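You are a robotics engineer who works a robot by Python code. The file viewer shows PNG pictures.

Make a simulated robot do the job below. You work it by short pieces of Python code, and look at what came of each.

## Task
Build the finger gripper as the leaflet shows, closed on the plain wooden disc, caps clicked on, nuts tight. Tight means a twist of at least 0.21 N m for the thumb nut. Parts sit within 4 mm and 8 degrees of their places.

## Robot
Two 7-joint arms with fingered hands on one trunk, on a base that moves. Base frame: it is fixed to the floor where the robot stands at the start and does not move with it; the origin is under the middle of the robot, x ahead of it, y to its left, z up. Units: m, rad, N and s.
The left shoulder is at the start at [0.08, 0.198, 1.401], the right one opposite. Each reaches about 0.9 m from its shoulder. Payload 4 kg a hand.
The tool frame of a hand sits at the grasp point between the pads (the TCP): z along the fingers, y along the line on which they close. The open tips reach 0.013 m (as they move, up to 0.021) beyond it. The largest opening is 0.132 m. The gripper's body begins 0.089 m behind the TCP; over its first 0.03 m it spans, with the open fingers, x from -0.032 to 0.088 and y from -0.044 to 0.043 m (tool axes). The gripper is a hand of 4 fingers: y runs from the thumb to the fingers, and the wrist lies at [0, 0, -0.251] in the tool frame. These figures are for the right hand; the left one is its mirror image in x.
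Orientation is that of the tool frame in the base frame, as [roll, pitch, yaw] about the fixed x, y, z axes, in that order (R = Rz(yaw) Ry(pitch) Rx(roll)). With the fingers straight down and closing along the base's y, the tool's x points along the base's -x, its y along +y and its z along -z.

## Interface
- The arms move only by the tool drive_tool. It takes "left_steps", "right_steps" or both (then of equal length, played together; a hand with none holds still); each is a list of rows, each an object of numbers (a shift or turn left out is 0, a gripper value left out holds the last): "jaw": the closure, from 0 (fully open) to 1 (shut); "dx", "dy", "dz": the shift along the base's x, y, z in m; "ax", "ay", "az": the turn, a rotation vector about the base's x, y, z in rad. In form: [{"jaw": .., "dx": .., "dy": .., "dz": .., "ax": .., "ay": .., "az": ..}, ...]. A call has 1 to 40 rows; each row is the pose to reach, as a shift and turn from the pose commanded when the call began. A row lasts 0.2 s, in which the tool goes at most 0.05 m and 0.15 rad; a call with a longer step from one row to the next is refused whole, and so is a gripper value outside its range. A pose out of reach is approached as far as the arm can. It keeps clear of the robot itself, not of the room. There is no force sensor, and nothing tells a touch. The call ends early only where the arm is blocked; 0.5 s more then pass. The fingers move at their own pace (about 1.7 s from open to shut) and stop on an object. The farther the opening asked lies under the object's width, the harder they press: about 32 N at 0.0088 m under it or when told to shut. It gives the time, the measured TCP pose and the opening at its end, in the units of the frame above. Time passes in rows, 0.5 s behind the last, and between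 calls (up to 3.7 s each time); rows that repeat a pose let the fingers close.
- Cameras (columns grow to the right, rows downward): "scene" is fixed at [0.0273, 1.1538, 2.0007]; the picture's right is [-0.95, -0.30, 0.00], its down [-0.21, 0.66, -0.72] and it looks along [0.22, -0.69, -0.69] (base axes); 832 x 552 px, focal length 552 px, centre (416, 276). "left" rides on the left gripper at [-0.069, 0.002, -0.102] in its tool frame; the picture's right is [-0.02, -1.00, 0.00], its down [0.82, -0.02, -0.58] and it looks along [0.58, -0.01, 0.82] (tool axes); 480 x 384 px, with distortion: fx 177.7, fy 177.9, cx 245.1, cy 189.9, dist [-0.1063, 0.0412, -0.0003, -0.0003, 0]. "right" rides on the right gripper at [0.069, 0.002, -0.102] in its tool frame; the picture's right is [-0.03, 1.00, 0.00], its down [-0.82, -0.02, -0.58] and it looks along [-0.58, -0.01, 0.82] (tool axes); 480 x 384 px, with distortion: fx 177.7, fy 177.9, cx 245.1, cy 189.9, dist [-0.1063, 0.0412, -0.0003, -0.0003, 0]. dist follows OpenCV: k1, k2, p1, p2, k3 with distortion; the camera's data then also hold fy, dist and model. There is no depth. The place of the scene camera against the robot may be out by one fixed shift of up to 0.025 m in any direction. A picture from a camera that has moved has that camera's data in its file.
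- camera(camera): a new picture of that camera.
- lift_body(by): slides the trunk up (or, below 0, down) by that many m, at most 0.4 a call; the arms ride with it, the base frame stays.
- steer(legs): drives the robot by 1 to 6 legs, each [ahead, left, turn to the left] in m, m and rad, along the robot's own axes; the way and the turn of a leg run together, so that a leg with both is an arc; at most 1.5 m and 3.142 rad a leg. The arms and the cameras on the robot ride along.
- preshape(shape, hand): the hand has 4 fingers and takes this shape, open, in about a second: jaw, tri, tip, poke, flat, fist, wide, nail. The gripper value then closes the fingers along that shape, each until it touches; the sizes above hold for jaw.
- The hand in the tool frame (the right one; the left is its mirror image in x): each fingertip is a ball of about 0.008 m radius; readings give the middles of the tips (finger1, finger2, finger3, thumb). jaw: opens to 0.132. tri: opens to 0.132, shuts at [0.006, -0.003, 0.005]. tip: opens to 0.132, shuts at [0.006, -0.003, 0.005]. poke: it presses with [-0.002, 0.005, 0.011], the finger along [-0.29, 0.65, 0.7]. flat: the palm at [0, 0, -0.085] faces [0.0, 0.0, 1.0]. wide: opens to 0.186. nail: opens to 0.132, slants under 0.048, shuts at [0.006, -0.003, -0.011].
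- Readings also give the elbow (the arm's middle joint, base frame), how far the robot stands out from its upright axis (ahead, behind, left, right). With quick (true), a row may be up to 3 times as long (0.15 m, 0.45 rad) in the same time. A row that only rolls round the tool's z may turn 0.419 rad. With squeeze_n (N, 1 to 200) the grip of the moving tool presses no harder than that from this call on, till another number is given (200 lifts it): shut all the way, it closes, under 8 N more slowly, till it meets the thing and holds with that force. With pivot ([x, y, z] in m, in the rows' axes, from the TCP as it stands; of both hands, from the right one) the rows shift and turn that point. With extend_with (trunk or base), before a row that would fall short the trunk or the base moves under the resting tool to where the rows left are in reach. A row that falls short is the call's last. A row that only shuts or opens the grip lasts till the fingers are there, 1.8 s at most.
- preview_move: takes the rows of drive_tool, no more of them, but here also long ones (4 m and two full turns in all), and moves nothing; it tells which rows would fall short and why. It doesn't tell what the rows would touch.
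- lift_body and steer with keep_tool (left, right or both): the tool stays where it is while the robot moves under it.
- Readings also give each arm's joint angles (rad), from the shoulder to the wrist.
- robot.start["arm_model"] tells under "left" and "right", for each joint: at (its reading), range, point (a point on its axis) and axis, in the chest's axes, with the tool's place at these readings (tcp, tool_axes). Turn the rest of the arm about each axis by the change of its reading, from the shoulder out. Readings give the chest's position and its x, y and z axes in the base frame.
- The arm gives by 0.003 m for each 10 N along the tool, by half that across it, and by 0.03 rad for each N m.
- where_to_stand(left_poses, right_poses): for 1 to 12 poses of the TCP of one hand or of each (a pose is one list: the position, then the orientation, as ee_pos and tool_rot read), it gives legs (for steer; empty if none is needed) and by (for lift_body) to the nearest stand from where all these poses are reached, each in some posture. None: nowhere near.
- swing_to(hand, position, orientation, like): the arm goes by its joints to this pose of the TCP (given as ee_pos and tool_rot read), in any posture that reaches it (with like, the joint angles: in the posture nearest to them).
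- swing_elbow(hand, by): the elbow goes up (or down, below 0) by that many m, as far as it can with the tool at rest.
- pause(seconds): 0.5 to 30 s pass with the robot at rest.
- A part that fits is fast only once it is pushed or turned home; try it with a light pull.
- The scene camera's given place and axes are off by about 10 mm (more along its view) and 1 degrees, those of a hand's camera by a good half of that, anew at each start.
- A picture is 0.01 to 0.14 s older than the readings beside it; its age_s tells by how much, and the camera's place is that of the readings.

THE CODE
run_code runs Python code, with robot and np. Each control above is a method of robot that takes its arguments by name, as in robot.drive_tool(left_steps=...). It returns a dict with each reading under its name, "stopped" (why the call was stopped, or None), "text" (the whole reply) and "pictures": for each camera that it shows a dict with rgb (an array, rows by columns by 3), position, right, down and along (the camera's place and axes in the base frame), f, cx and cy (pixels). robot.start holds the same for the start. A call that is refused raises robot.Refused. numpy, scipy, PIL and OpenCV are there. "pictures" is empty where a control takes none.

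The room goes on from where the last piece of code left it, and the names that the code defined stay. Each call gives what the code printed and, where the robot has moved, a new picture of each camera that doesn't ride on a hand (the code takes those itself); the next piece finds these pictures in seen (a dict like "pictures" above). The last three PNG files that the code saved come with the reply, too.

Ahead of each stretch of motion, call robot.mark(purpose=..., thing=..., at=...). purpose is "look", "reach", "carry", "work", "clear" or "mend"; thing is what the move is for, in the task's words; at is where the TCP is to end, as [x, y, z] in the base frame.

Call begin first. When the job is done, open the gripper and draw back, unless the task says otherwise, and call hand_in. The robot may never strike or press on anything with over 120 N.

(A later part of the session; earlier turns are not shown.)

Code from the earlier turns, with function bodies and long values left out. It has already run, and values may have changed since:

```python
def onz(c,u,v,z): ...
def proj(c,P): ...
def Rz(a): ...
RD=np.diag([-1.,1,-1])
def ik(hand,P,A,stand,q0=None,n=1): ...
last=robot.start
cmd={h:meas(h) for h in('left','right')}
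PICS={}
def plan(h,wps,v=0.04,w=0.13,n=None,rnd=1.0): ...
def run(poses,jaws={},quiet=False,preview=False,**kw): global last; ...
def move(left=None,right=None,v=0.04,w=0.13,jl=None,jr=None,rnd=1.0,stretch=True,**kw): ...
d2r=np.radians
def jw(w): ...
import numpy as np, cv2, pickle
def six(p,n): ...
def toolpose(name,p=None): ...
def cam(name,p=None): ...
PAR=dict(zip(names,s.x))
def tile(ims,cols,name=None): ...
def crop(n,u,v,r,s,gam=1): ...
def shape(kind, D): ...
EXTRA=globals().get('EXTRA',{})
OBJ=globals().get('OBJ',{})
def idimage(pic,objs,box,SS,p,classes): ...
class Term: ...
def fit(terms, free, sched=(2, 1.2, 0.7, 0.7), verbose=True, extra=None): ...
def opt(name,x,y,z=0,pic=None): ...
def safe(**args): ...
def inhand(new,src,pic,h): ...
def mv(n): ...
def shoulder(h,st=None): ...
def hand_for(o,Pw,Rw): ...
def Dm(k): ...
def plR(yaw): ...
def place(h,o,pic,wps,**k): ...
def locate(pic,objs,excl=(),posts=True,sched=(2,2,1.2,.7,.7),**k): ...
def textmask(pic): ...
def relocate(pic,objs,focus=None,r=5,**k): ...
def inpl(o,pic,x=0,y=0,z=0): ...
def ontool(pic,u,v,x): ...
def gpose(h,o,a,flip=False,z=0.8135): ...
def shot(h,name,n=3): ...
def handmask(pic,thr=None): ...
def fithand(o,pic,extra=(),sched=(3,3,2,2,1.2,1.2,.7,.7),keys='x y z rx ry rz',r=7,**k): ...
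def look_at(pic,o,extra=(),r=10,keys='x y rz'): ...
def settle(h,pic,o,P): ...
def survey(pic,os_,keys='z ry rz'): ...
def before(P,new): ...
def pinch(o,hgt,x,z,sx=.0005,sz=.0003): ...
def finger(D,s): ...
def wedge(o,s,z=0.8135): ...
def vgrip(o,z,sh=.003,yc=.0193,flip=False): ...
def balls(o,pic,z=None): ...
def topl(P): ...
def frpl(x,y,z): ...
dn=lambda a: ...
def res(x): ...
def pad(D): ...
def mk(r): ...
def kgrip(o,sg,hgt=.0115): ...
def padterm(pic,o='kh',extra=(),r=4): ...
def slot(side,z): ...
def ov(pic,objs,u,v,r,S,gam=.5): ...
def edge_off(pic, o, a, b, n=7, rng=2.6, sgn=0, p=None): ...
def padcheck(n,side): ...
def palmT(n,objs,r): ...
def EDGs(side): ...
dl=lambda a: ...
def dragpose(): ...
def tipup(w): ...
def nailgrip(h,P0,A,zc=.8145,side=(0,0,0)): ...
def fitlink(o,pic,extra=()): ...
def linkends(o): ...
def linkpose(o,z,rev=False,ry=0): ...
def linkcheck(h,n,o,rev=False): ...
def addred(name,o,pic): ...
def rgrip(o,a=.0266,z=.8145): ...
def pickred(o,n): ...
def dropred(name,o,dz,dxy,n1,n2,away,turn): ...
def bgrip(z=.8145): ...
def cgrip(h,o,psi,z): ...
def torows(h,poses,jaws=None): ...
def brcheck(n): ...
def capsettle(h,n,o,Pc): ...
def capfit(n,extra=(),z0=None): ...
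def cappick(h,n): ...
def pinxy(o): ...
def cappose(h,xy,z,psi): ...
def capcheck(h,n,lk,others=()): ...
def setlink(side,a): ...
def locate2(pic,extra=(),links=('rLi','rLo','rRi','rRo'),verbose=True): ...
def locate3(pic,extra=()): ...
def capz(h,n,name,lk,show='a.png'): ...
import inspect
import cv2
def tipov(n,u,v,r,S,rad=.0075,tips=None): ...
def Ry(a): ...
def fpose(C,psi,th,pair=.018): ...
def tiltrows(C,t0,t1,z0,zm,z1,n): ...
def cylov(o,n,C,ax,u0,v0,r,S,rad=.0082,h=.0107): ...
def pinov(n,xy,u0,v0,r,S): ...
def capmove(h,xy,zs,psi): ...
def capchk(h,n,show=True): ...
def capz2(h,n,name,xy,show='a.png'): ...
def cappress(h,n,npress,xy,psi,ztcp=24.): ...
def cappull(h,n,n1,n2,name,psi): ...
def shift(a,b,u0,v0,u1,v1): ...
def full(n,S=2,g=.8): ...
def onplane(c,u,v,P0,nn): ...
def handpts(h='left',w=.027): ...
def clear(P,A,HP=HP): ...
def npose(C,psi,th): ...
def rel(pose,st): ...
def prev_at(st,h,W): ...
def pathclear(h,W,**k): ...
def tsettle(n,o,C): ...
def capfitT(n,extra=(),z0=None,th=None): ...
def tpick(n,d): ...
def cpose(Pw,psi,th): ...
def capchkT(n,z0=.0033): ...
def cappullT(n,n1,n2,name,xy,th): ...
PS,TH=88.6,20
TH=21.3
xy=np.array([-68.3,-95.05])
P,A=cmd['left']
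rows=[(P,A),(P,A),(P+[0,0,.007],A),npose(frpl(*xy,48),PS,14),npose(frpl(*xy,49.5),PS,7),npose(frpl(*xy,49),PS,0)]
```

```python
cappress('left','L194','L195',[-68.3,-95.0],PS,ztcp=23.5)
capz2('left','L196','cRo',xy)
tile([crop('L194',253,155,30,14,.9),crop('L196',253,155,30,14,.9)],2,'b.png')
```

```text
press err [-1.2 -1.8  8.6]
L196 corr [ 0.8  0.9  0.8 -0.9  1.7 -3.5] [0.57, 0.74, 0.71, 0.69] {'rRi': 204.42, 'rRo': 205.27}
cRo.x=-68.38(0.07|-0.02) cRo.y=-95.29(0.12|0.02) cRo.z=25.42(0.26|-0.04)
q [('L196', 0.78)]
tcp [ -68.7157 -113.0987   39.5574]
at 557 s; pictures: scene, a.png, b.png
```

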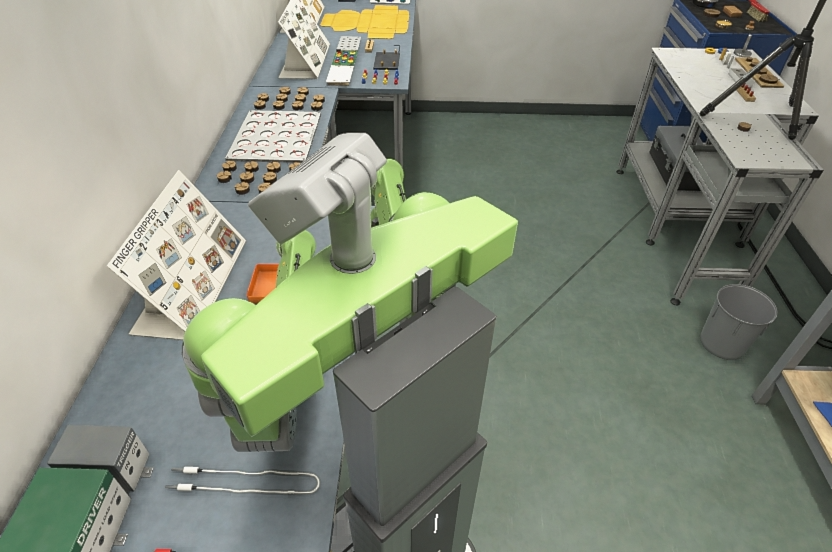

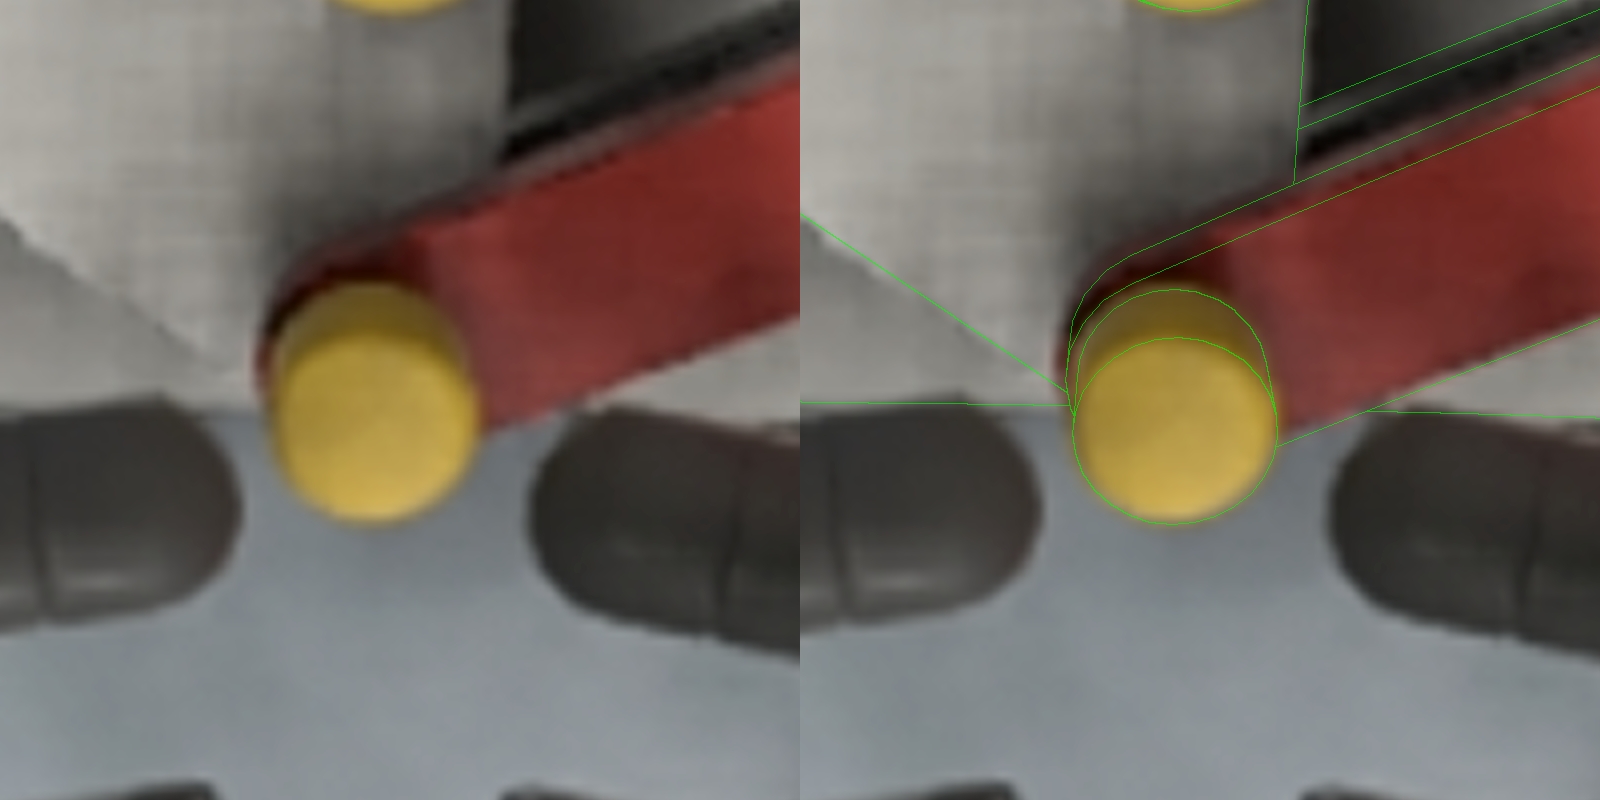

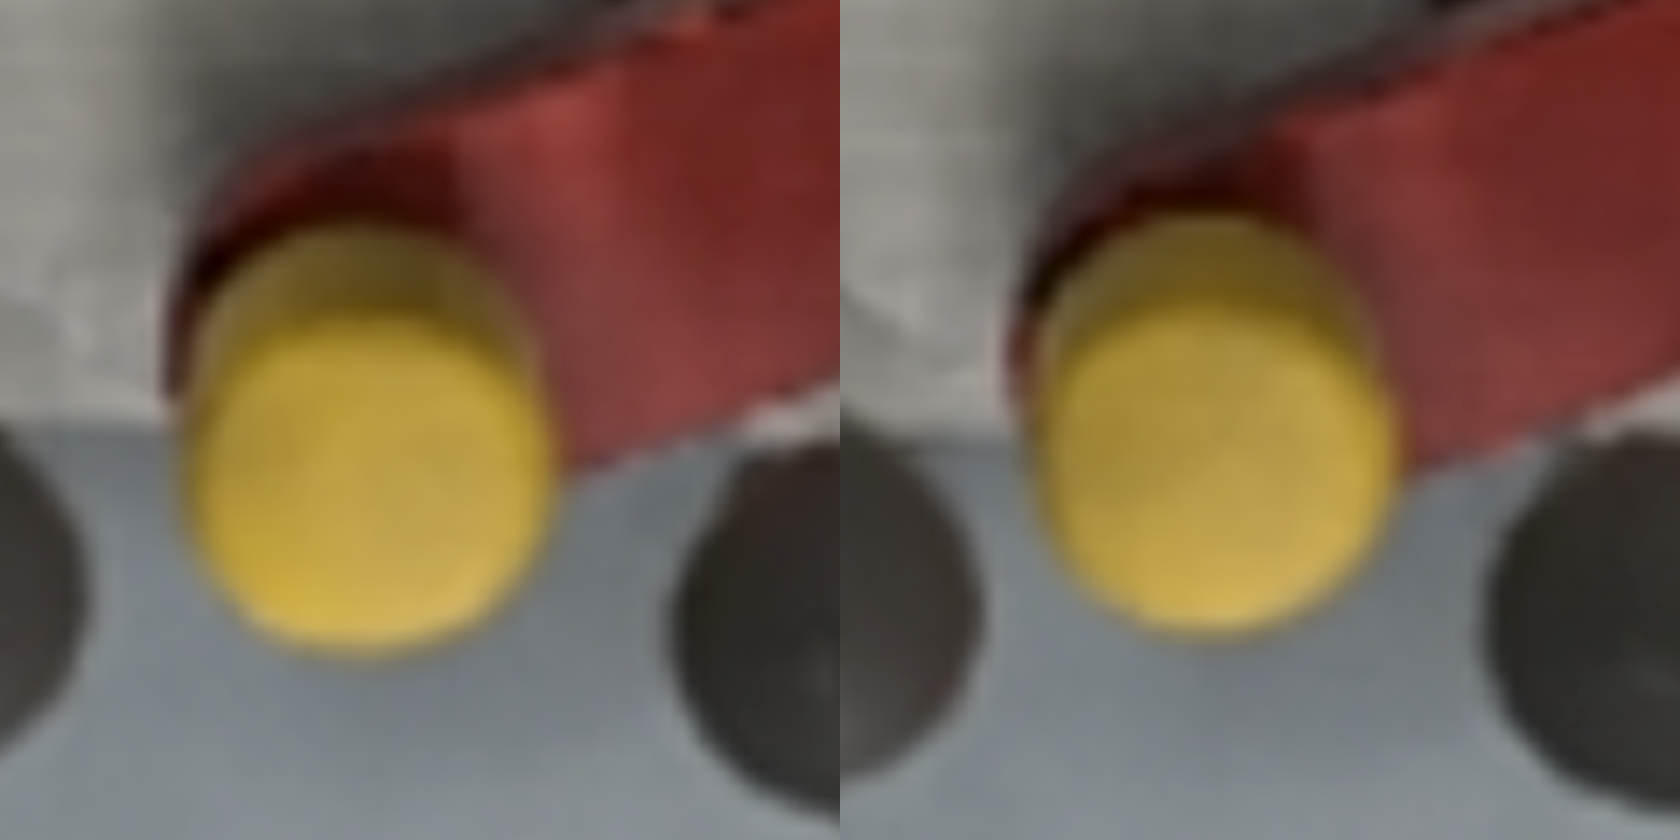

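```python
cappull('left','L196','L197','L198','cRo',PS)
a=PICS['L197']['rgb'].astype(np.float32);b=PICS['L198']['rgb'].astype(np.float32)
print('link edge',shift(a,b,256,126,285,146),'cap',shift(a,b,242,147,260,188),'plate edge',shift(a,b,186,146,205,154))
for P in (frpl(-60,-82,23.5),frpl(-68,-95,30)): print(proj(cam('L197'),P),proj(cam('L198'),P)-proj(cam('L197'),P))
```

```text
[[-0.0179, 0.015, -0.0101], [0.0176, 0.0069, -0.01], [0.018, -0.0069, -0.0102], [-0.0179, -0.0143, -0.0096]]
[[-0.0182, 0.0153, -0.0111], [0.0177, 0.0065, -0.0107], [0.0177, -0.0052, -0.0114], [-0.0173, -0.0143, -0.0107]]
L197 cap [-68.4  -95.19  24.73] tcp [ -68.4 -113.    22.9]
L198 cap [-67.96 -95.24  26.02] tcp [ -67.9 -112.9   24.7]
link edge [ 0.97 -0.4 ] cap [ 1.  -0.2] plate edge [0.82 0.7 ]
[264.1926 141.642 ] [-1.3262 -0.859 ]
[250.1357 166.1528] [-1.0481 -1.1484]
at 560 s; pictures: scene, a.png
```

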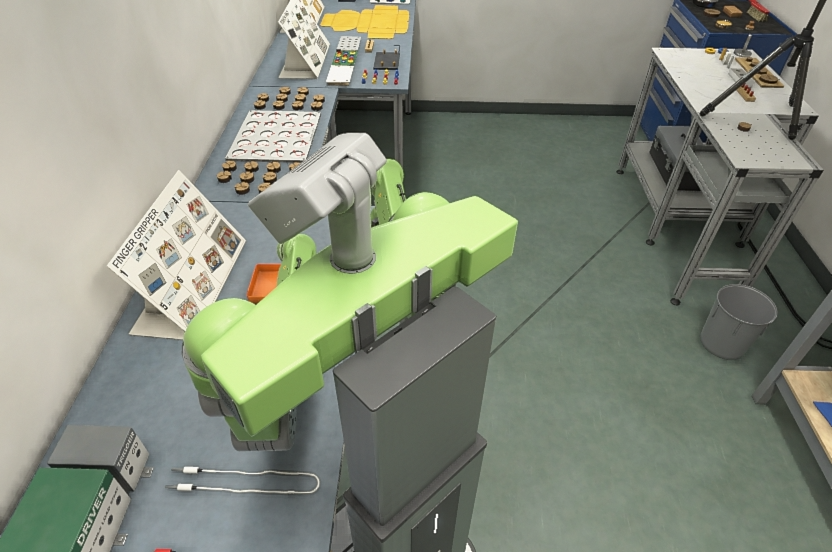

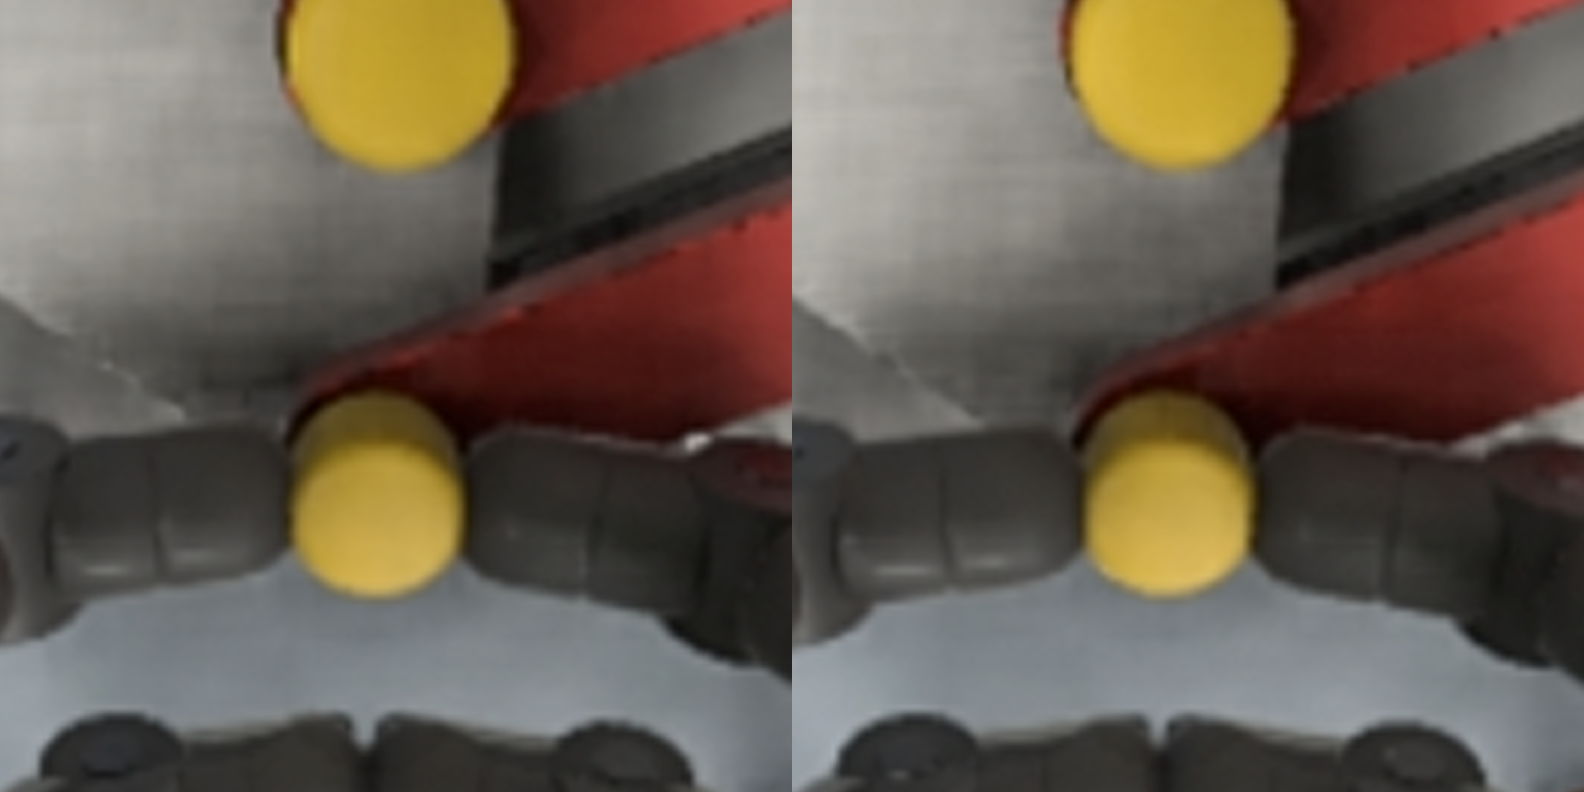

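```python
PAR['cRo.z']=.0245
print(OBJ['pl'],OBJ['nut1'])
print({k:round(v*1e3,1) for k,v in PAR.items() if k.startswith(('plate','nut','palm','pl.'))})
def rpose(C,lean,th):
    # right hand, far pair lowest; body leans toward heading 'lean'
    A=Rz(d2r(lean))@Ry(d2r(th))@RD;return np.array(C)-A@np.array([-.018,0,-.011]),A
Ch=frpl(-150,-98,8);print(Ch,shoulder('right'),shoulder('left'))
for lean in(-150,-120,-90,-60):
    for th in(0,20,35,50):
        r=robot.preview_move(right_steps=torows('right',[rpose(Ch+[0,0,.05],lean,th),rpose(Ch,lean,th)]));print(lean,th,' | '.join(l for l in r['text'].split('\n') if 'fingertips' not in l)[:200])
tile([crop('L174',140,15,32,12,.9),crop('L175',15,135,32,12,.9),crop('L173',40,95,32,12,.9),crop('L152',66,158,32,12,.9)],2,'a.png')
```

```text
('plate', 'table') ('nut', 'table')
{'nut1.x': 847.3, 'nut1.y': 448.5, 'nut1.z': 0.0, 'nut1.rx': 0.0, 'nut1.ry': 0.0, 'nut1.rz': 0.0, 'nut2.x': 806.1, 'nut2.y': 493.6, 'nut2.z': 0.0, 'nut2.rx': 0.0, 'nut2.ry': 0.0, 'nut2.rz': 0.0, 'pl.x': 693.9, 'pl.y': 378.2, 'pl.z': 10.7, 'pl.rx': 0.0, 'pl.ry': 0.0, 'pl.rz': -24.5}
[0.5416 0.2839 0.8389] [0.2632 0.3969 0.    ] [0.4558 0.7429 0.    ]
-150 0 right hand would fall short: row 1, 2 (row 1: the arm would meet the robot's body; short by 0.126 m and 1.1 rad; no clear posture reaches the last pose from here; it does with the base 0.1 m ahead and
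-150 20 right hand would fall short: row 1, 2 (row 1: the arm would meet the robot's body; short by 0.088 m and 0.768 rad; another posture of the arm reaches the last pose; with extend_with the robot looks fo
-150 35 right hand would fall short: row 1, 2 (row 1: the arm would meet the robot's body; short by 0.071 m and 0.628 rad; another posture of the arm reaches the last pose; with extend_with the robot looks fo
-150 50 right hand would fall short: row 1, 2 (row 1: joint 4, 5 at its end (1 is at the shoulder); short by 0.086 m and 0.768 rad; another posture of the arm reaches the last pose; with extend_with the robot
-120 0 right hand would fall short: row 1, 2 (row 1: the arm would meet the robot's body; short by 0.147 m and 1.518 rad; no clear posture reaches the last pose from here; it does with the base 0.1 m ahead a
-120 20 right hand would fall short: row 1, 2 (row 1: the arm would meet the robot's body; short by 0.141 m and 1.466 rad; another posture of the arm reaches the last pose; with extend_with the robot looks fo
-120 35 right hand would fall short: row 1, 2 (row 1: the arm would meet the robot's body; short by 0.136 m and 1.414 rad; another posture of the arm reaches the last pose; with extend_with the robot looks fo
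-120 50 right hand would fall short: row 1, 2 (row 1: joint 5, 7 at its end (1 is at the shoulder); short by 0.131 m and 1.361 rad; another posture of the arm reaches the last pose; with extend_with the robot
-90 0 right hand would fall short: row 1, 2 (row 1: the arm would meet the robot's body; short by 0.123 m and 1.204 rad; the last pose is in reach with the trunk moved by 0.05 m; with extend_with the robot 
-90 20 right hand would fall short: row 1 (row 1: joint 3, 6 at its end (1 is at the shoulder); short by 0.226 m and 2.199 rad; another posture of the arm reaches the last pose; with extend_with the robot lo
-90 35 right hand would fall short: row 1, 2 (row 1: joint 3, 6 at its end (1 is at the shoulder); short by 0.245 m and 2.409 rad; another posture of the arm reaches the last pose; with extend_with the robot
-90 50 right hand would fall short: row 1, 2 (row 1: joint 3, 6 at its end (1 is at the shoulder); short by 0.25 m and 2.478 rad; another posture of the arm reaches the last pose; with extend_with the robot 
-60 0 right hand would fall short: row 1, 2 (row 1: the arm would meet the robot's body; short by 0.128 m and 1.03 rad; the last pose is in reach with the trunk moved by -0.05 m; with extend_with the robot 
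-60 20 right hand would fall short: row 1, 2 (row 1: joint 3, 6 at its end (1 is at the shoulder); short by 0.211 m and 1.71 rad; no clear posture reaches the last pose from here; it does with the base 0.1 m
-60 35 right hand would fall short: row 1, 2 (row 1: joint 3, 6 at its end (1 is at the shoulder); short by 0.233 m and 1.902 rad; another posture of the arm reaches the last pose; with extend_with the robot
-60 50 right hand would fall short: row 1, 2 (row 1: joint 3, 6 at its end (1 is at the shoulder); short by 0.239 m and 2.007 rad; the last pose is in reach with the trunk moved by 0.1 m; with extend_with th
at 560 s; pictures: scene, a.png
```

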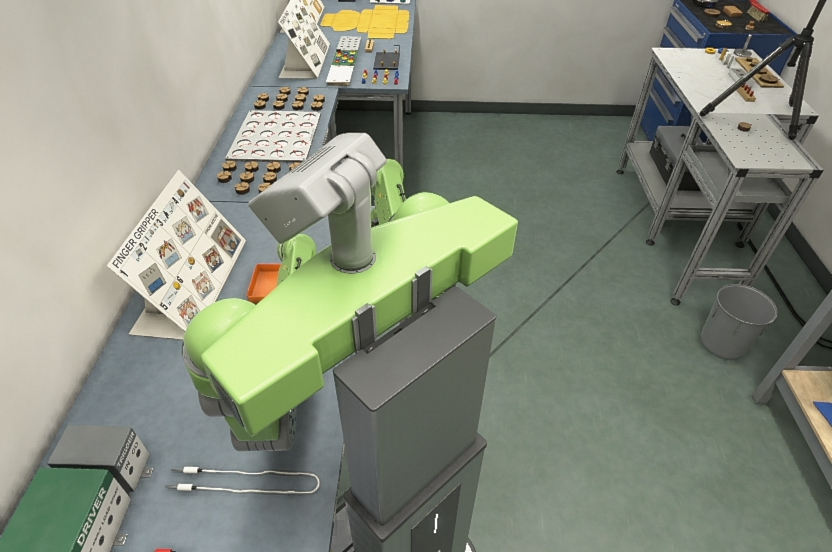

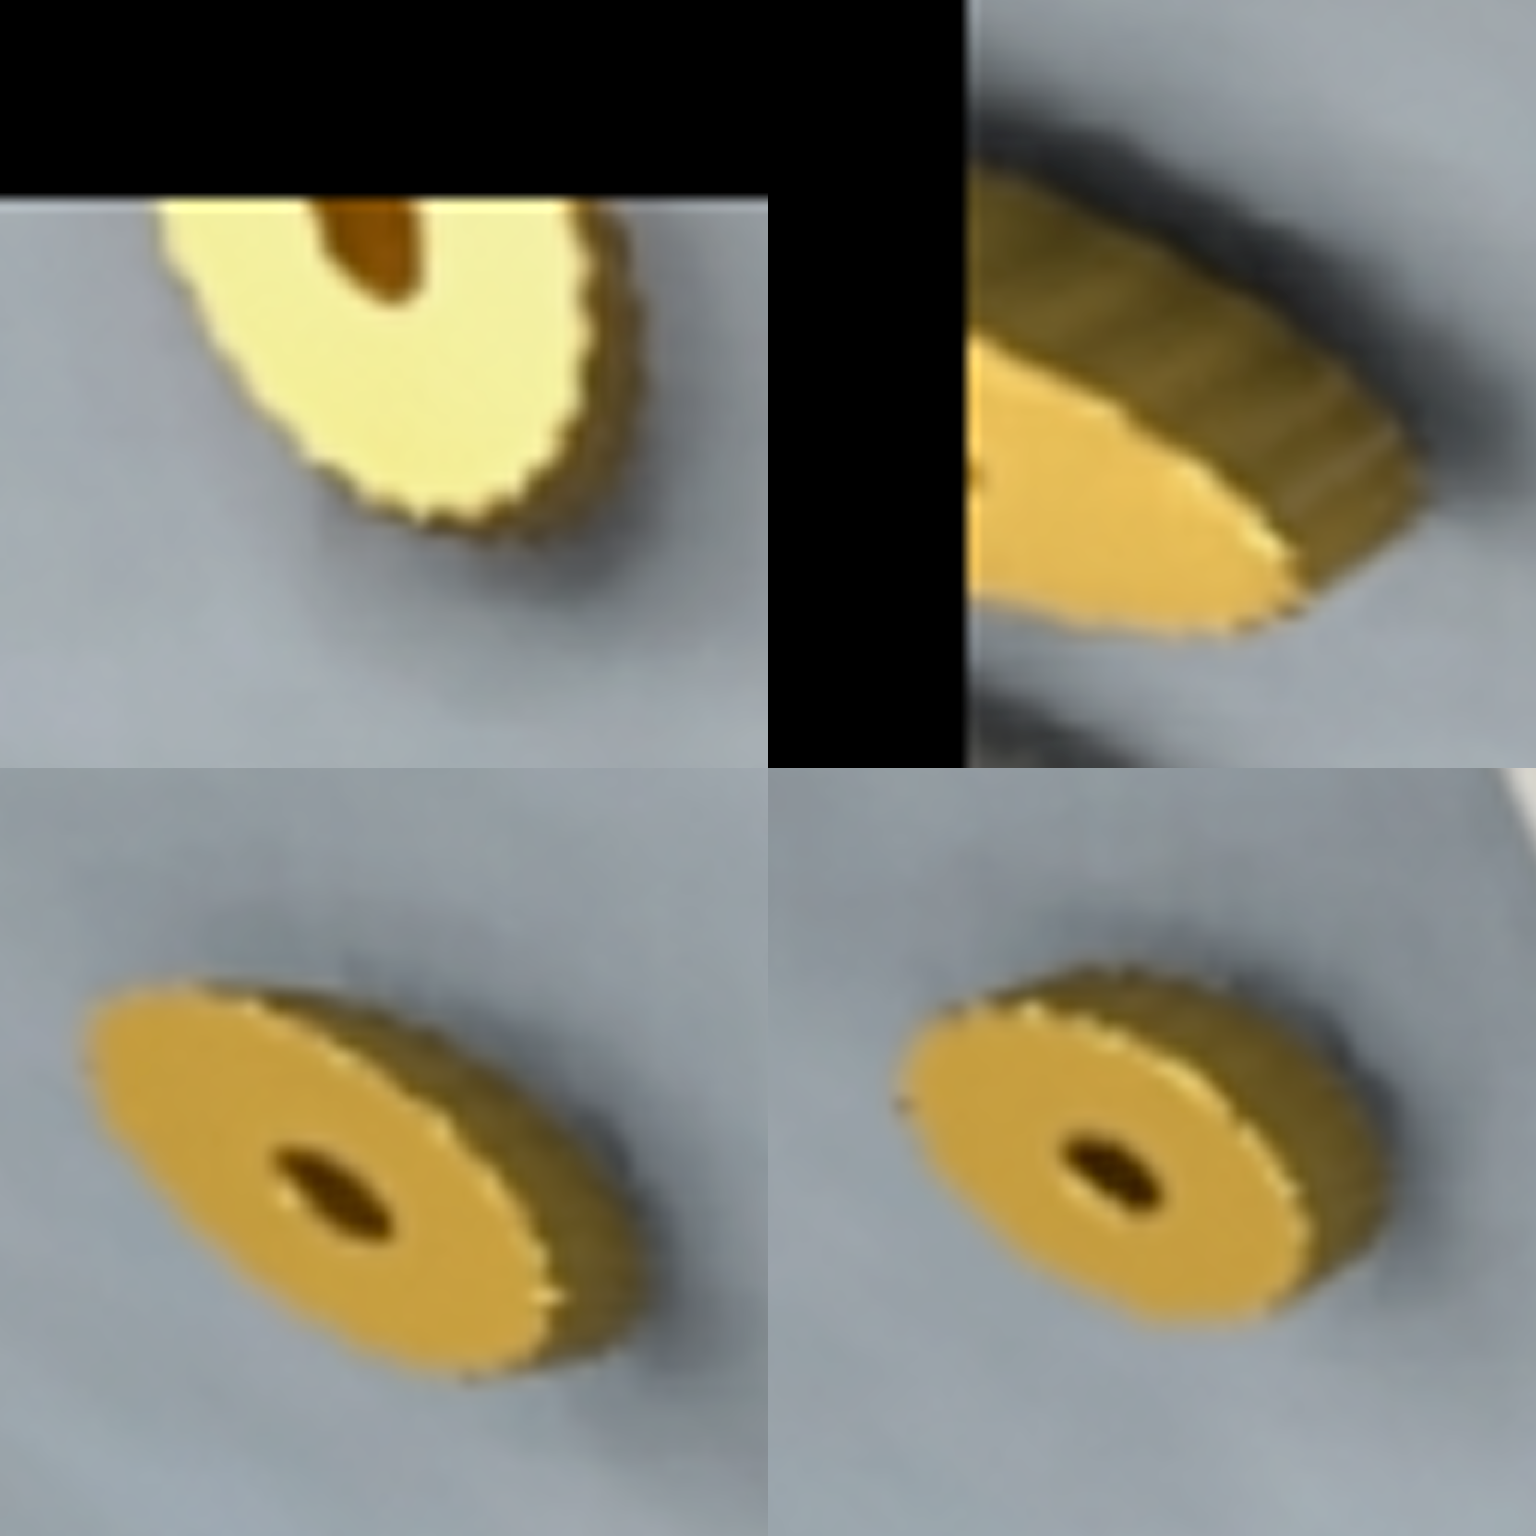

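```python
c=cam('L152');print('corners',topl(onz(c,318/3,452/3,.8309)),topl(onz(c,1053/3,465/3,.8309)),onz(c,318/3,452/3,.8309))
sL=frpl(0,64.15,33);sR=frpl(0,-64.15,33);print(sL,sR)
n1=opt('nut1',0,0)+[0,0,.0095];n2=opt('nut2',0,0)+[0,0,.0095]
HP2=handpts('left',.038)
print([(ps,int(clear(*npose(n1,ps,0),HP2)[1])) for ps in range(110,185,10)])
def stroke(C,p0,p1,step=40): return [npose(C,p,0) for p in np.linspace(p0,p1,int(abs(p1-p0)/step)+2)]
def ptxt(h,W):
    r=robot.preview_move(**{h+'_steps':torows(h,W)});return ' | '.join(l for l in r['text'].split('\n') if 'fingertips' not in l)[:400]
P,A=cmd['left']
pre=[(P+[0,0,.04],A),npose(n1+[0,0,.03],-222,0),npose(n1,-222,0),npose(sR+[.07,.06,.05],-130,0),npose(sR+[0,0,.03],-45,0)]
print(ptxt('left',pre+stroke(sR+[0,0,.012],-45,-355)))
pre2=[(P+[0,0,.04],A),npose(n2+[0,0,.03],-150,0),npose(n2,-150,0),npose(sL+[.05,.03,.05],-90,0),npose(sL+[0,0,.03],-35,0)]
print(ptxt('left',pre2+stroke(sL+[0,0,.012],-35,-345)))
print(last["left joints allow a turn about the tool's z of"],last['left_joint angles'])
q=last['left_joint angles'];stn=(*last['robot x, y, heading'],1.268)
for p in pre+stroke(sR+[0,0,.012],-45,-355,100)+pre2[1:]+stroke(sL+[0,0,.012],-35,-345,100):
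    e,q=ik('left',*p,stn,q)[0];print(round(e,4),np.round(q,2))
```

```text
corners [ 65.1538 108.9167  -0.0159] [-166.24    109.3619   -0.0159] [0.7617 0.4855 0.8309]
[0.6955 0.4423 0.8639] [0.6924 0.314  0.8639]
[(110, 10), (120, 18), (130, 23), (140, 30), (150, 27), (160, 20), (170, 16), (180, 11)]
every row is in reach
every row is in reach
[2.094, -4.189] [-0.719, 0.145, 1.023, 0.648, 0.826, -2.281, -1.112]
0.0 [-0.72  0.17  1.12  0.58  0.91 -2.39 -1.04]
0.0 [-0.13  0.19  1.    0.57  0.78 -2.21 -0.89]
0.0 [-0.13  0.2   0.92  0.58  0.73 -2.11 -0.94]
0.0 [-0.32 -0.    1.5   0.29  0.8  -2.24  0.93]
0.0 [-0.56 -0.02  1.63  0.06  0.69 -2.04  2.54]
0.0 [-0.56 -0.03  1.59  0.06  0.66 -1.99  2.51]
0.0 [-0.51  0.    1.42  0.28  0.72 -2.11  1.18]
0.0 [-0.52  0.14  1.16  0.46  0.78 -2.21 -0.11]
0.0 [-0.57  0.18  0.98  0.69  0.87 -2.34 -1.33]
0.0 [-0.58  0.15  0.82  0.99  1.02 -2.55 -2.51]
0.3677 [-1.86 -0.97 -0.03  2.56  0.46 -2.85 -2.99]
0.3691 [-1.86 -0.83 -0.21  2.55  0.47 -2.85 -2.99]
0.2679 [-1.86 -1.14  0.03  2.56 -0.27 -1.96 -2.99]
0.0257 [-0.43 -0.41  1.21  1.26  1.27 -2.85 -2.99]
0.0257 [-0.43 -0.35  1.05  1.36  1.27 -2.85 -2.99]
0.2665 [-0.97 -0.61  1.4   1.09  0.9  -2.85 -2.99]
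0.4286 [-1.86 -1.14  1.65  0.55  0.31 -2.85 -2.99]
0.4435 [-1.86 -1.14  0.94  0.04 -1.71 -2.05 -2.99]
0.4895 [-1.86 -0.19 -0.44  0.04 -1.13 -2.85 -2.99]
at 560 s; pictures: scene
```

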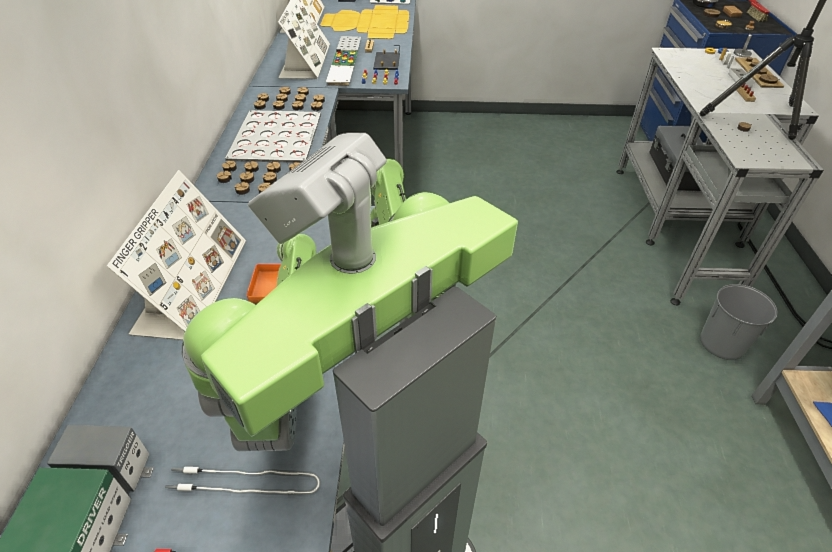

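```python
P,A=cmd['left'];PS,TH=140,0
robot.mark(purpose='clear',thing='cap',at=list(P+[0,0,.03]))
run({'left':[(P+[0,0,z],A) for z in(-.0025,-.0025,.006)]},{'left':[1,jw(.027),jw(.027)]},quiet=True)
robot.mark(purpose='reach',thing='thumb nut',at=[float(x) for x in npose(n1,PS,0)[0]])
W=[(P+[0,0,.03],A),npose([.76,.385,.905],118,0),npose(n1+[-.004,.004,.032],PS,0)]
ps=plan('left',W,.04,.14,40,1.);print(np.array([clear(*p,HP2) for p in ps]).min(0))
safe(left=W,v=.04,w=.14,jl=jw(.038))
n='L199';shot('left',n);t=look_at(n,'nut1',keys='x y')
tile([full(n,1.9),t.show(S=10)],2,'a.png')
```

```text
[201.232   40.6278   0.0335]
t 564.8 stopped None base [0.2876, 0.6048, -0.508] chest z 1.2705
  left [0.8574 0.439  0.85  ] rot [-3.135, 0.001, -0.697] w 0.0353 err mm [ 0.3 -2.  -0.7] deg [ 0.33 -0.2   0.06] q [-0.129, 0.145, 1.044, 0.595, 0.791, -2.234, -0.834]
  right [0.4758 0.0301 0.952 ] rot [3.139, 0.002, -1.922] w 0.0241 err mm [-1.9 -3.4 -0.8] deg [ 0.18 -0.19  0.  ] q [0.529, -0.286, 1.686, 0.583, 2.058, 2.625, -1.77]
nut1 [847.4 447.4] yaw 0.0 dz 0.3 q 0.85
at 565 s; pictures: scene, a.png
```

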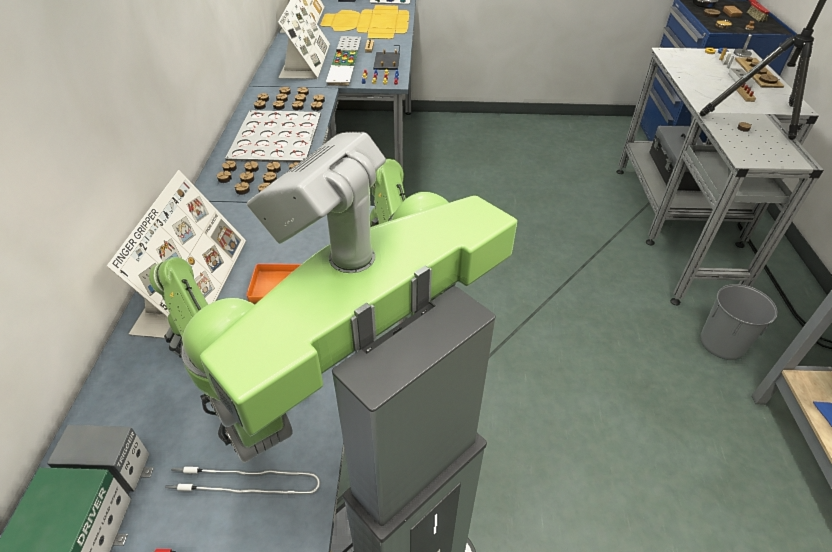

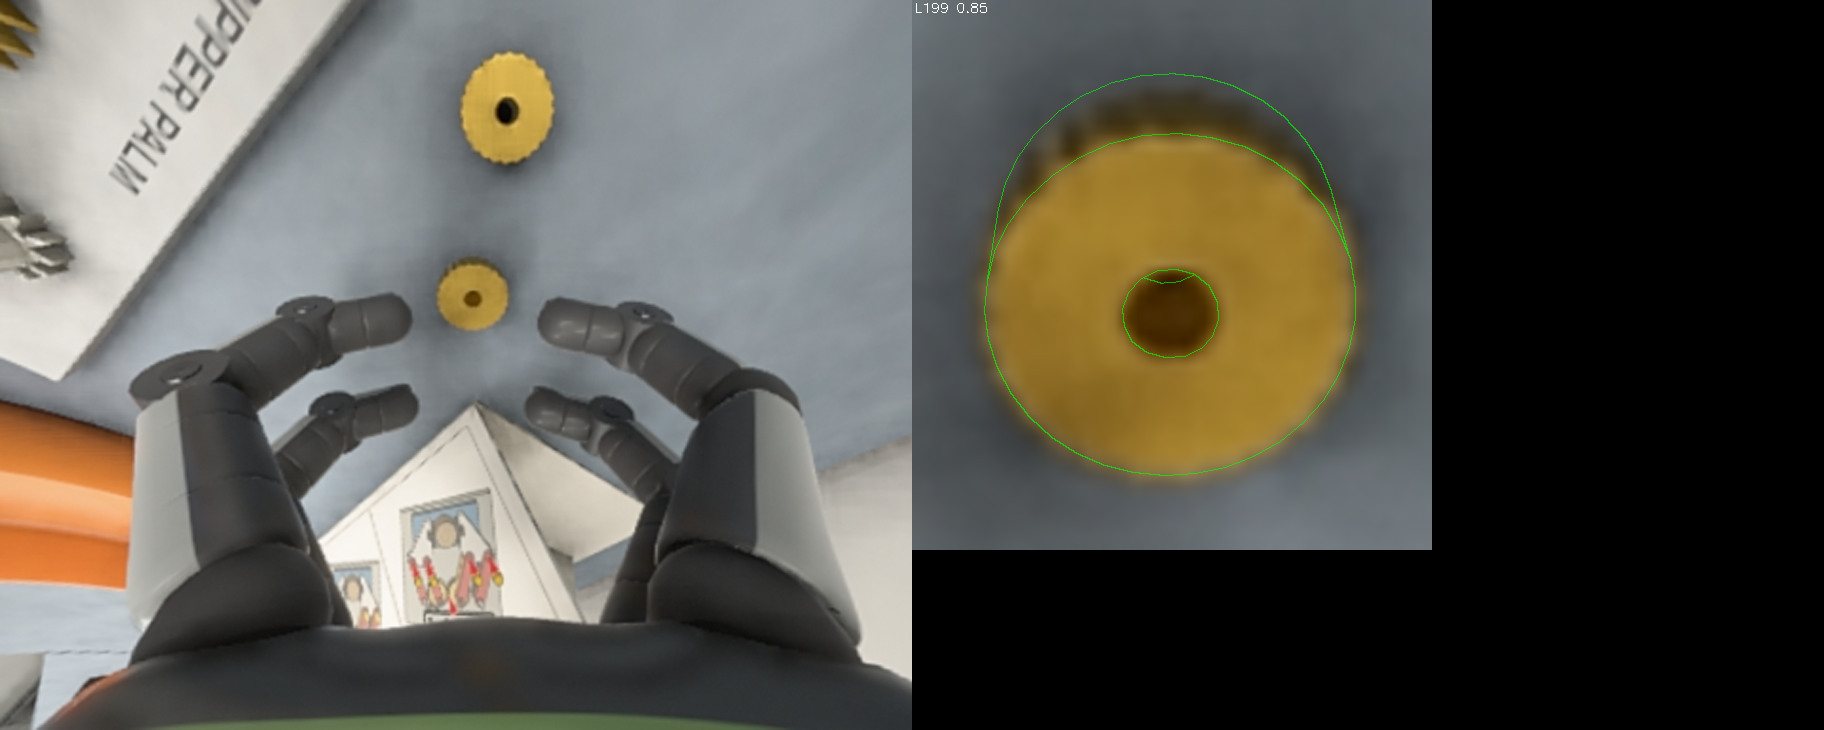

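```python
def ringov(o,n,C,rings,u0,v0,r,S):
    c=cam(n)
    for z,rad,col in rings:
        pts=np.array([proj(c,np.array(C)+[rad*1e-3*np.cos(t),rad*1e-3*np.sin(t),z*1e-3]) for t in np.linspace(0,6.3,60)])
        cv2.polylines(o,[((pts-[u0-r,v0-r])*S).astype(np.int32)],True,col,1)
    return o
cm=cmd['left'];look_at('L199','nut2',keys='x y');cmd['left']=cm;PAR['L199.z']=.0003
RG=[(13,13.4,(0,255,0)),(13,3.5,(0,255,0)),(4,13.4,(0,0,255)),(0,13.4,(255,0,0))]
ims=[]
for n,o in(('L175','nut1'),('L175','nut2'),('L173','nut2'),('L152','nut2'),('L199','nut1'),('L199','nut2')):
    u0,v0=np.round(proj(cam(n),opt(o,0,0)+[0,0,.007])).astype(int);ims.append(ringov(crop(n,u0,v0,36,8,.8).copy(),n,opt(o,0,0),RG,u0,v0,36,8))
tile(ims,3,'a.png')
```

```text
nut2 [806.5 492.3] yaw 0.0 dz 0.8 q 0.81
at 565 s; pictures: a.png
```

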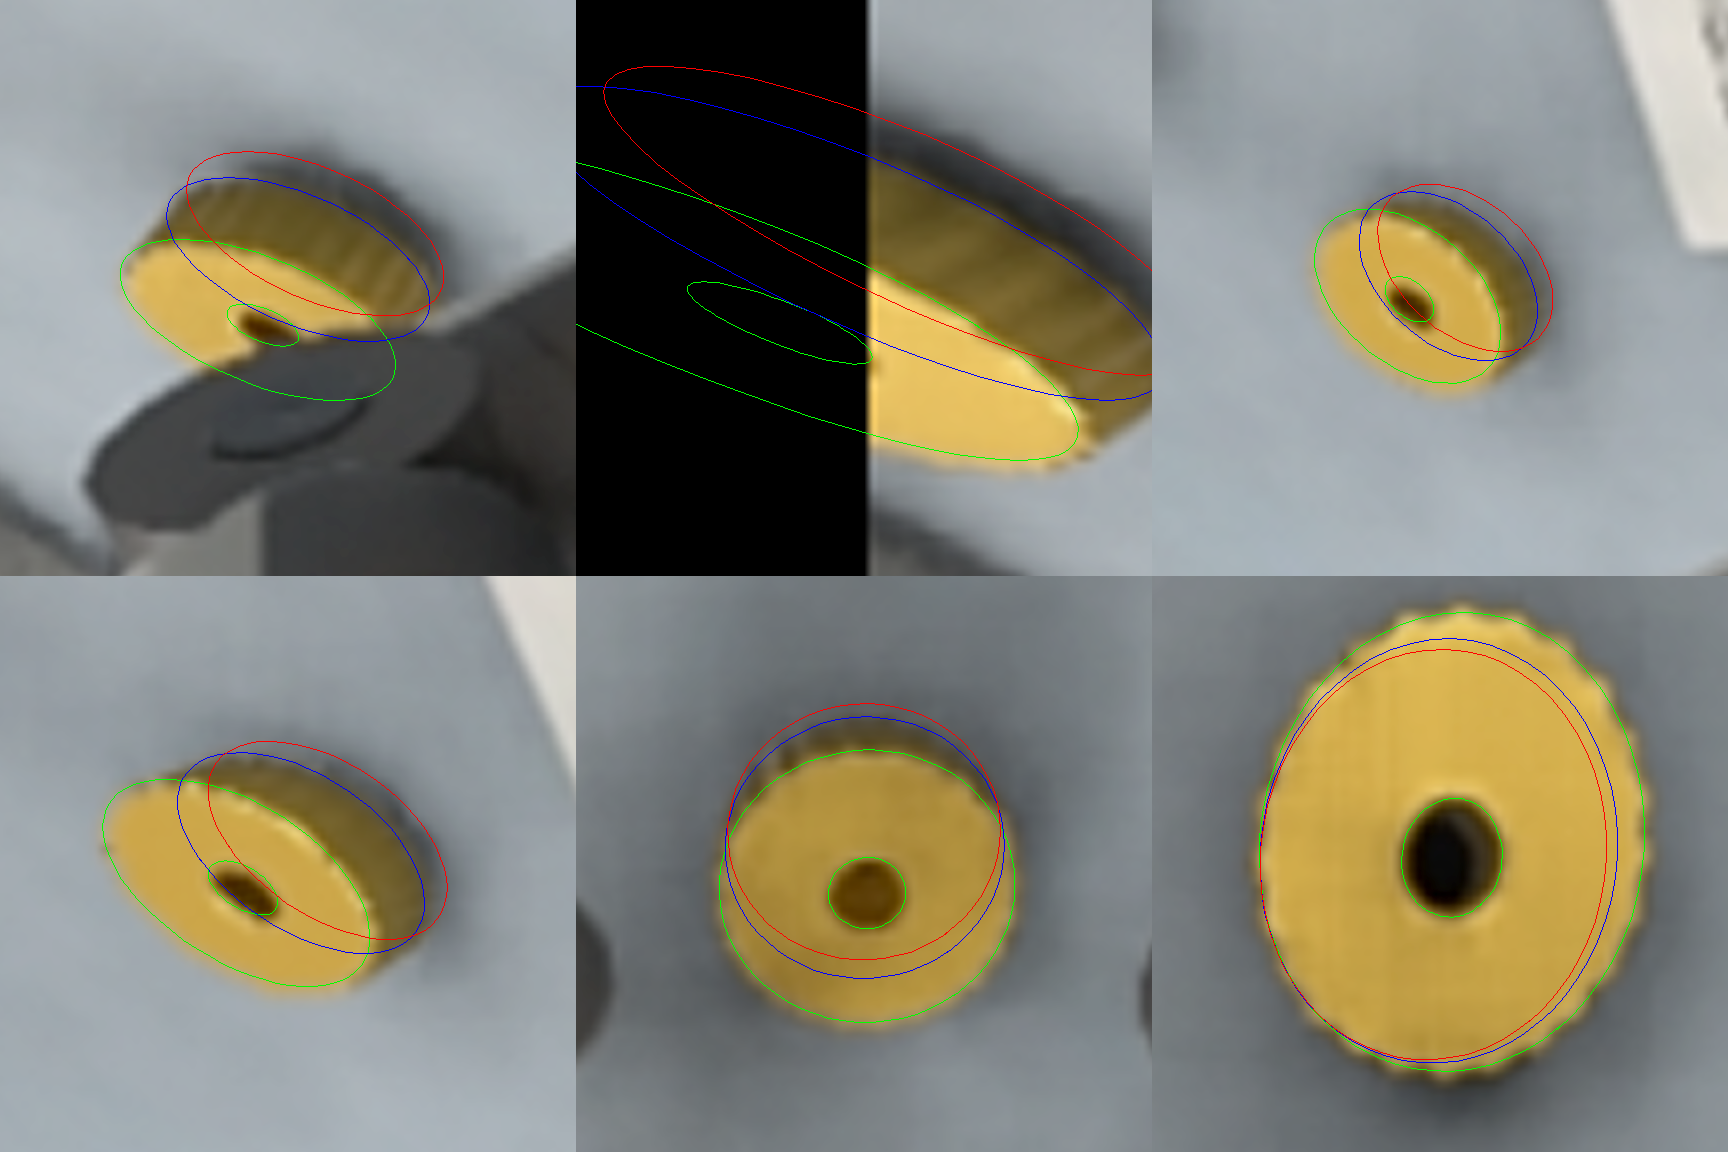

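```python
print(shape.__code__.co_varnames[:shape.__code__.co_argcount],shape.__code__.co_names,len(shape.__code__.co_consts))
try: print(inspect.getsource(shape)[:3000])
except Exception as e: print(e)
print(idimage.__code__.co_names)
print([k for k in PAR if k.startswith('d.') or k.startswith('D.')][:80])
```

```text
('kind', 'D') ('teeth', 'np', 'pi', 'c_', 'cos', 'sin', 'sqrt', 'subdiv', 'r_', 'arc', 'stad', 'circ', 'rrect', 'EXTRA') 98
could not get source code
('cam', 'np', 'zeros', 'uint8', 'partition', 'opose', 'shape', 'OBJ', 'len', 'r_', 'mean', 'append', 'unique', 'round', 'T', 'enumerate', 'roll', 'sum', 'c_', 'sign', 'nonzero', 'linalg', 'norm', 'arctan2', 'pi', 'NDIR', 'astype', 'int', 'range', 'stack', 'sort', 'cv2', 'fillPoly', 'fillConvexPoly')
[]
at 565 s; pictures: none, as the robot has not moved
```

```python
print(list(EXTRA.keys()))
k=list(EXTRA.keys())[0]
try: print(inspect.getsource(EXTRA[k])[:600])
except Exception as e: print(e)
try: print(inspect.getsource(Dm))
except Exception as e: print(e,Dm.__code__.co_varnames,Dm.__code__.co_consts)
try: D_=Dm()
except Exception as e: D_=Dm(PAR)
for kind in('nut','cap'):
    for part in shape(kind,D_): print(kind,[ (p.shape if hasattr(p,'shape') and np.ndim(p) else ([q.shape for q in p] if isinstance(p,list) else p)) for p in part])
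```

```text
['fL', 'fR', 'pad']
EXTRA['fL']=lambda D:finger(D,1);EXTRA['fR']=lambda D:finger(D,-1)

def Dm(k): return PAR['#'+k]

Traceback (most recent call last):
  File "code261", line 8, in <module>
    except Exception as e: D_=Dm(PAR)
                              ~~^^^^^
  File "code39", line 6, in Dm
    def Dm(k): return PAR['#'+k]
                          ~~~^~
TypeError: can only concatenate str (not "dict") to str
at 565 s; pictures: none, as the robot has not moved
```

```python
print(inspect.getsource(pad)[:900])
print({k:round(v*1e3,1) for k,v in PAR.items() if k.startswith('#')})
for kind in('nut','cap'):
    for part in shape(kind,Dm): print(kind,[ (p.shape if hasattr(p,'shape') and np.ndim(p) else ([getattr(q,'shape',q) for q in p] if isinstance(p,list) else p)) for p in part])
```

```text
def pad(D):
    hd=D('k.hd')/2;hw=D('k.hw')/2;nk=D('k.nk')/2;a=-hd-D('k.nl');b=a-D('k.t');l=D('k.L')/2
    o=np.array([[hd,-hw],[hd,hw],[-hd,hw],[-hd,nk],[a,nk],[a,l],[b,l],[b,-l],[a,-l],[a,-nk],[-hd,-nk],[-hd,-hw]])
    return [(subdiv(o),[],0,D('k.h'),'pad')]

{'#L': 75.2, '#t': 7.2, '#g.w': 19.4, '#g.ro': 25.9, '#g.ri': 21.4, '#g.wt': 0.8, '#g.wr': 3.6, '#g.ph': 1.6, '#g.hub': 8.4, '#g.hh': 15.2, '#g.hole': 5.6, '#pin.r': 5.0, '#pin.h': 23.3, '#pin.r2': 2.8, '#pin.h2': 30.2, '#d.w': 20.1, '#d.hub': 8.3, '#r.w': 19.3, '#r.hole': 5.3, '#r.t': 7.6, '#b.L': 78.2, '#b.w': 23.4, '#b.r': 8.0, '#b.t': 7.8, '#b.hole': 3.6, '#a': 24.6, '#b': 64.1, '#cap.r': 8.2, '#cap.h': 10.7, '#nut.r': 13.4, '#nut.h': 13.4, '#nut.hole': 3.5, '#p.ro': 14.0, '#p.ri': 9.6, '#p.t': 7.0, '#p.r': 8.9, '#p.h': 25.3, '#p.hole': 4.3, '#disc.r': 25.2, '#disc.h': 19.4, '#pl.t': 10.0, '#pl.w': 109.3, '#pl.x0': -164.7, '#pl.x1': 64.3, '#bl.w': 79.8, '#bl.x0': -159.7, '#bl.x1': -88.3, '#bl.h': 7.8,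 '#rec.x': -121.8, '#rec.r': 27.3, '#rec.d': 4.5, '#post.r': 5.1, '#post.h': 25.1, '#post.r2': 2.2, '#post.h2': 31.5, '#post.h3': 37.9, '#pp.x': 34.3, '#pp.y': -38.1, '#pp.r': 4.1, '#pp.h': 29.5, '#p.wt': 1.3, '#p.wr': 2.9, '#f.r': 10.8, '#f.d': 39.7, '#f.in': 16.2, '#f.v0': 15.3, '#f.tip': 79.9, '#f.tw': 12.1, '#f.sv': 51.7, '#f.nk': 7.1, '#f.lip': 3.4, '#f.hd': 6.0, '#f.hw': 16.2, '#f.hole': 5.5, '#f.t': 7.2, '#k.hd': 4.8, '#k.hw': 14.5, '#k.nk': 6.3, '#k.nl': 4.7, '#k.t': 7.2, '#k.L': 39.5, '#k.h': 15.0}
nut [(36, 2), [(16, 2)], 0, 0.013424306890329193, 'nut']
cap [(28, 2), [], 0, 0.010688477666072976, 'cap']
at 565 s; pictures: none, as the robot has not moved
```

```python
def cir(r,n): t=np.linspace(0,2*np.pi,n,endpoint=False);return np.c_[r*np.cos(t),r*np.sin(t)]
PAR['#nut.z0']=.0042;PAR['#nut.h']=.0132
EXTRA['tnut']=lambda D:[(cir(D('nut.r'),36),[cir(D('nut.hole'),16)],D('nut.z0'),D('nut.h'),'nut'),(cir(.007,20),[cir(D('nut.hole'),16)],0,D('nut.z0'),'hub')]
OBJ['nut1']=('tnut','table');OBJ['nut2']=('tnut','table')
t=look_at('L199','nut1',keys='x y')
n1=opt('nut1',0,0)+[0,0,.0090]
move(left=[npose(n1+[0,0,.012],PS,0),npose(n1,PS,0)],v=.014,quiet=True)
def nsettle(n,o):
    shot('left',n);t=Term(n,o,r=5,dil=3);fit([t],{n+'.x':(0,.003),n+'.y':(0,.003),n+'.z':(0,.0008)},sched=(3,2,1.2,.7,.7),verbose=0);inhand('nh',o,n,'left');PAR['nh.rz']=PAR['nh.rx']=PAR['nh.ry']=0
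    P,A=toolpose(n);b=P+A@np.array([-.018,0,-.011]);d=b-opt(o,0,0);R=Rz(d2r(PS))
    print('ball rel nut (toward camera, left, up)',np.round(R.T@d*1e3,1),'corr',np.round(six(PAR,n)[:3]*1e3,1),'q %.2f'%t.q,'nh',np.round(six(PAR,'nh')[:3]*1e3,1),last['left_fingertips']);return t
t=nsettle('L200','nut1');print(OBJ['nh'])
tile([tipov('L200',253,175,50,8),t.show(S=10)],2,'a.png')
```

```text
nut1 [847.2 447.6] yaw 0.0 dz -0.4 q 0.87
ball rel nut (toward camera, left, up) [0.4 0.3 8. ] corr [ 0.5 -1.1 -2.2] q 0.82 nh [17.6 -0.3  3. ] [[-0.0179, 0.0275, -0.0108], [0.0174, 0.0277, -0.0095], [0.0181, -0.0268, -0.0099], [-0.0184, -0.0268, -0.011]]
('tnut', 'left')
at 566 s; pictures: scene, a.png
```

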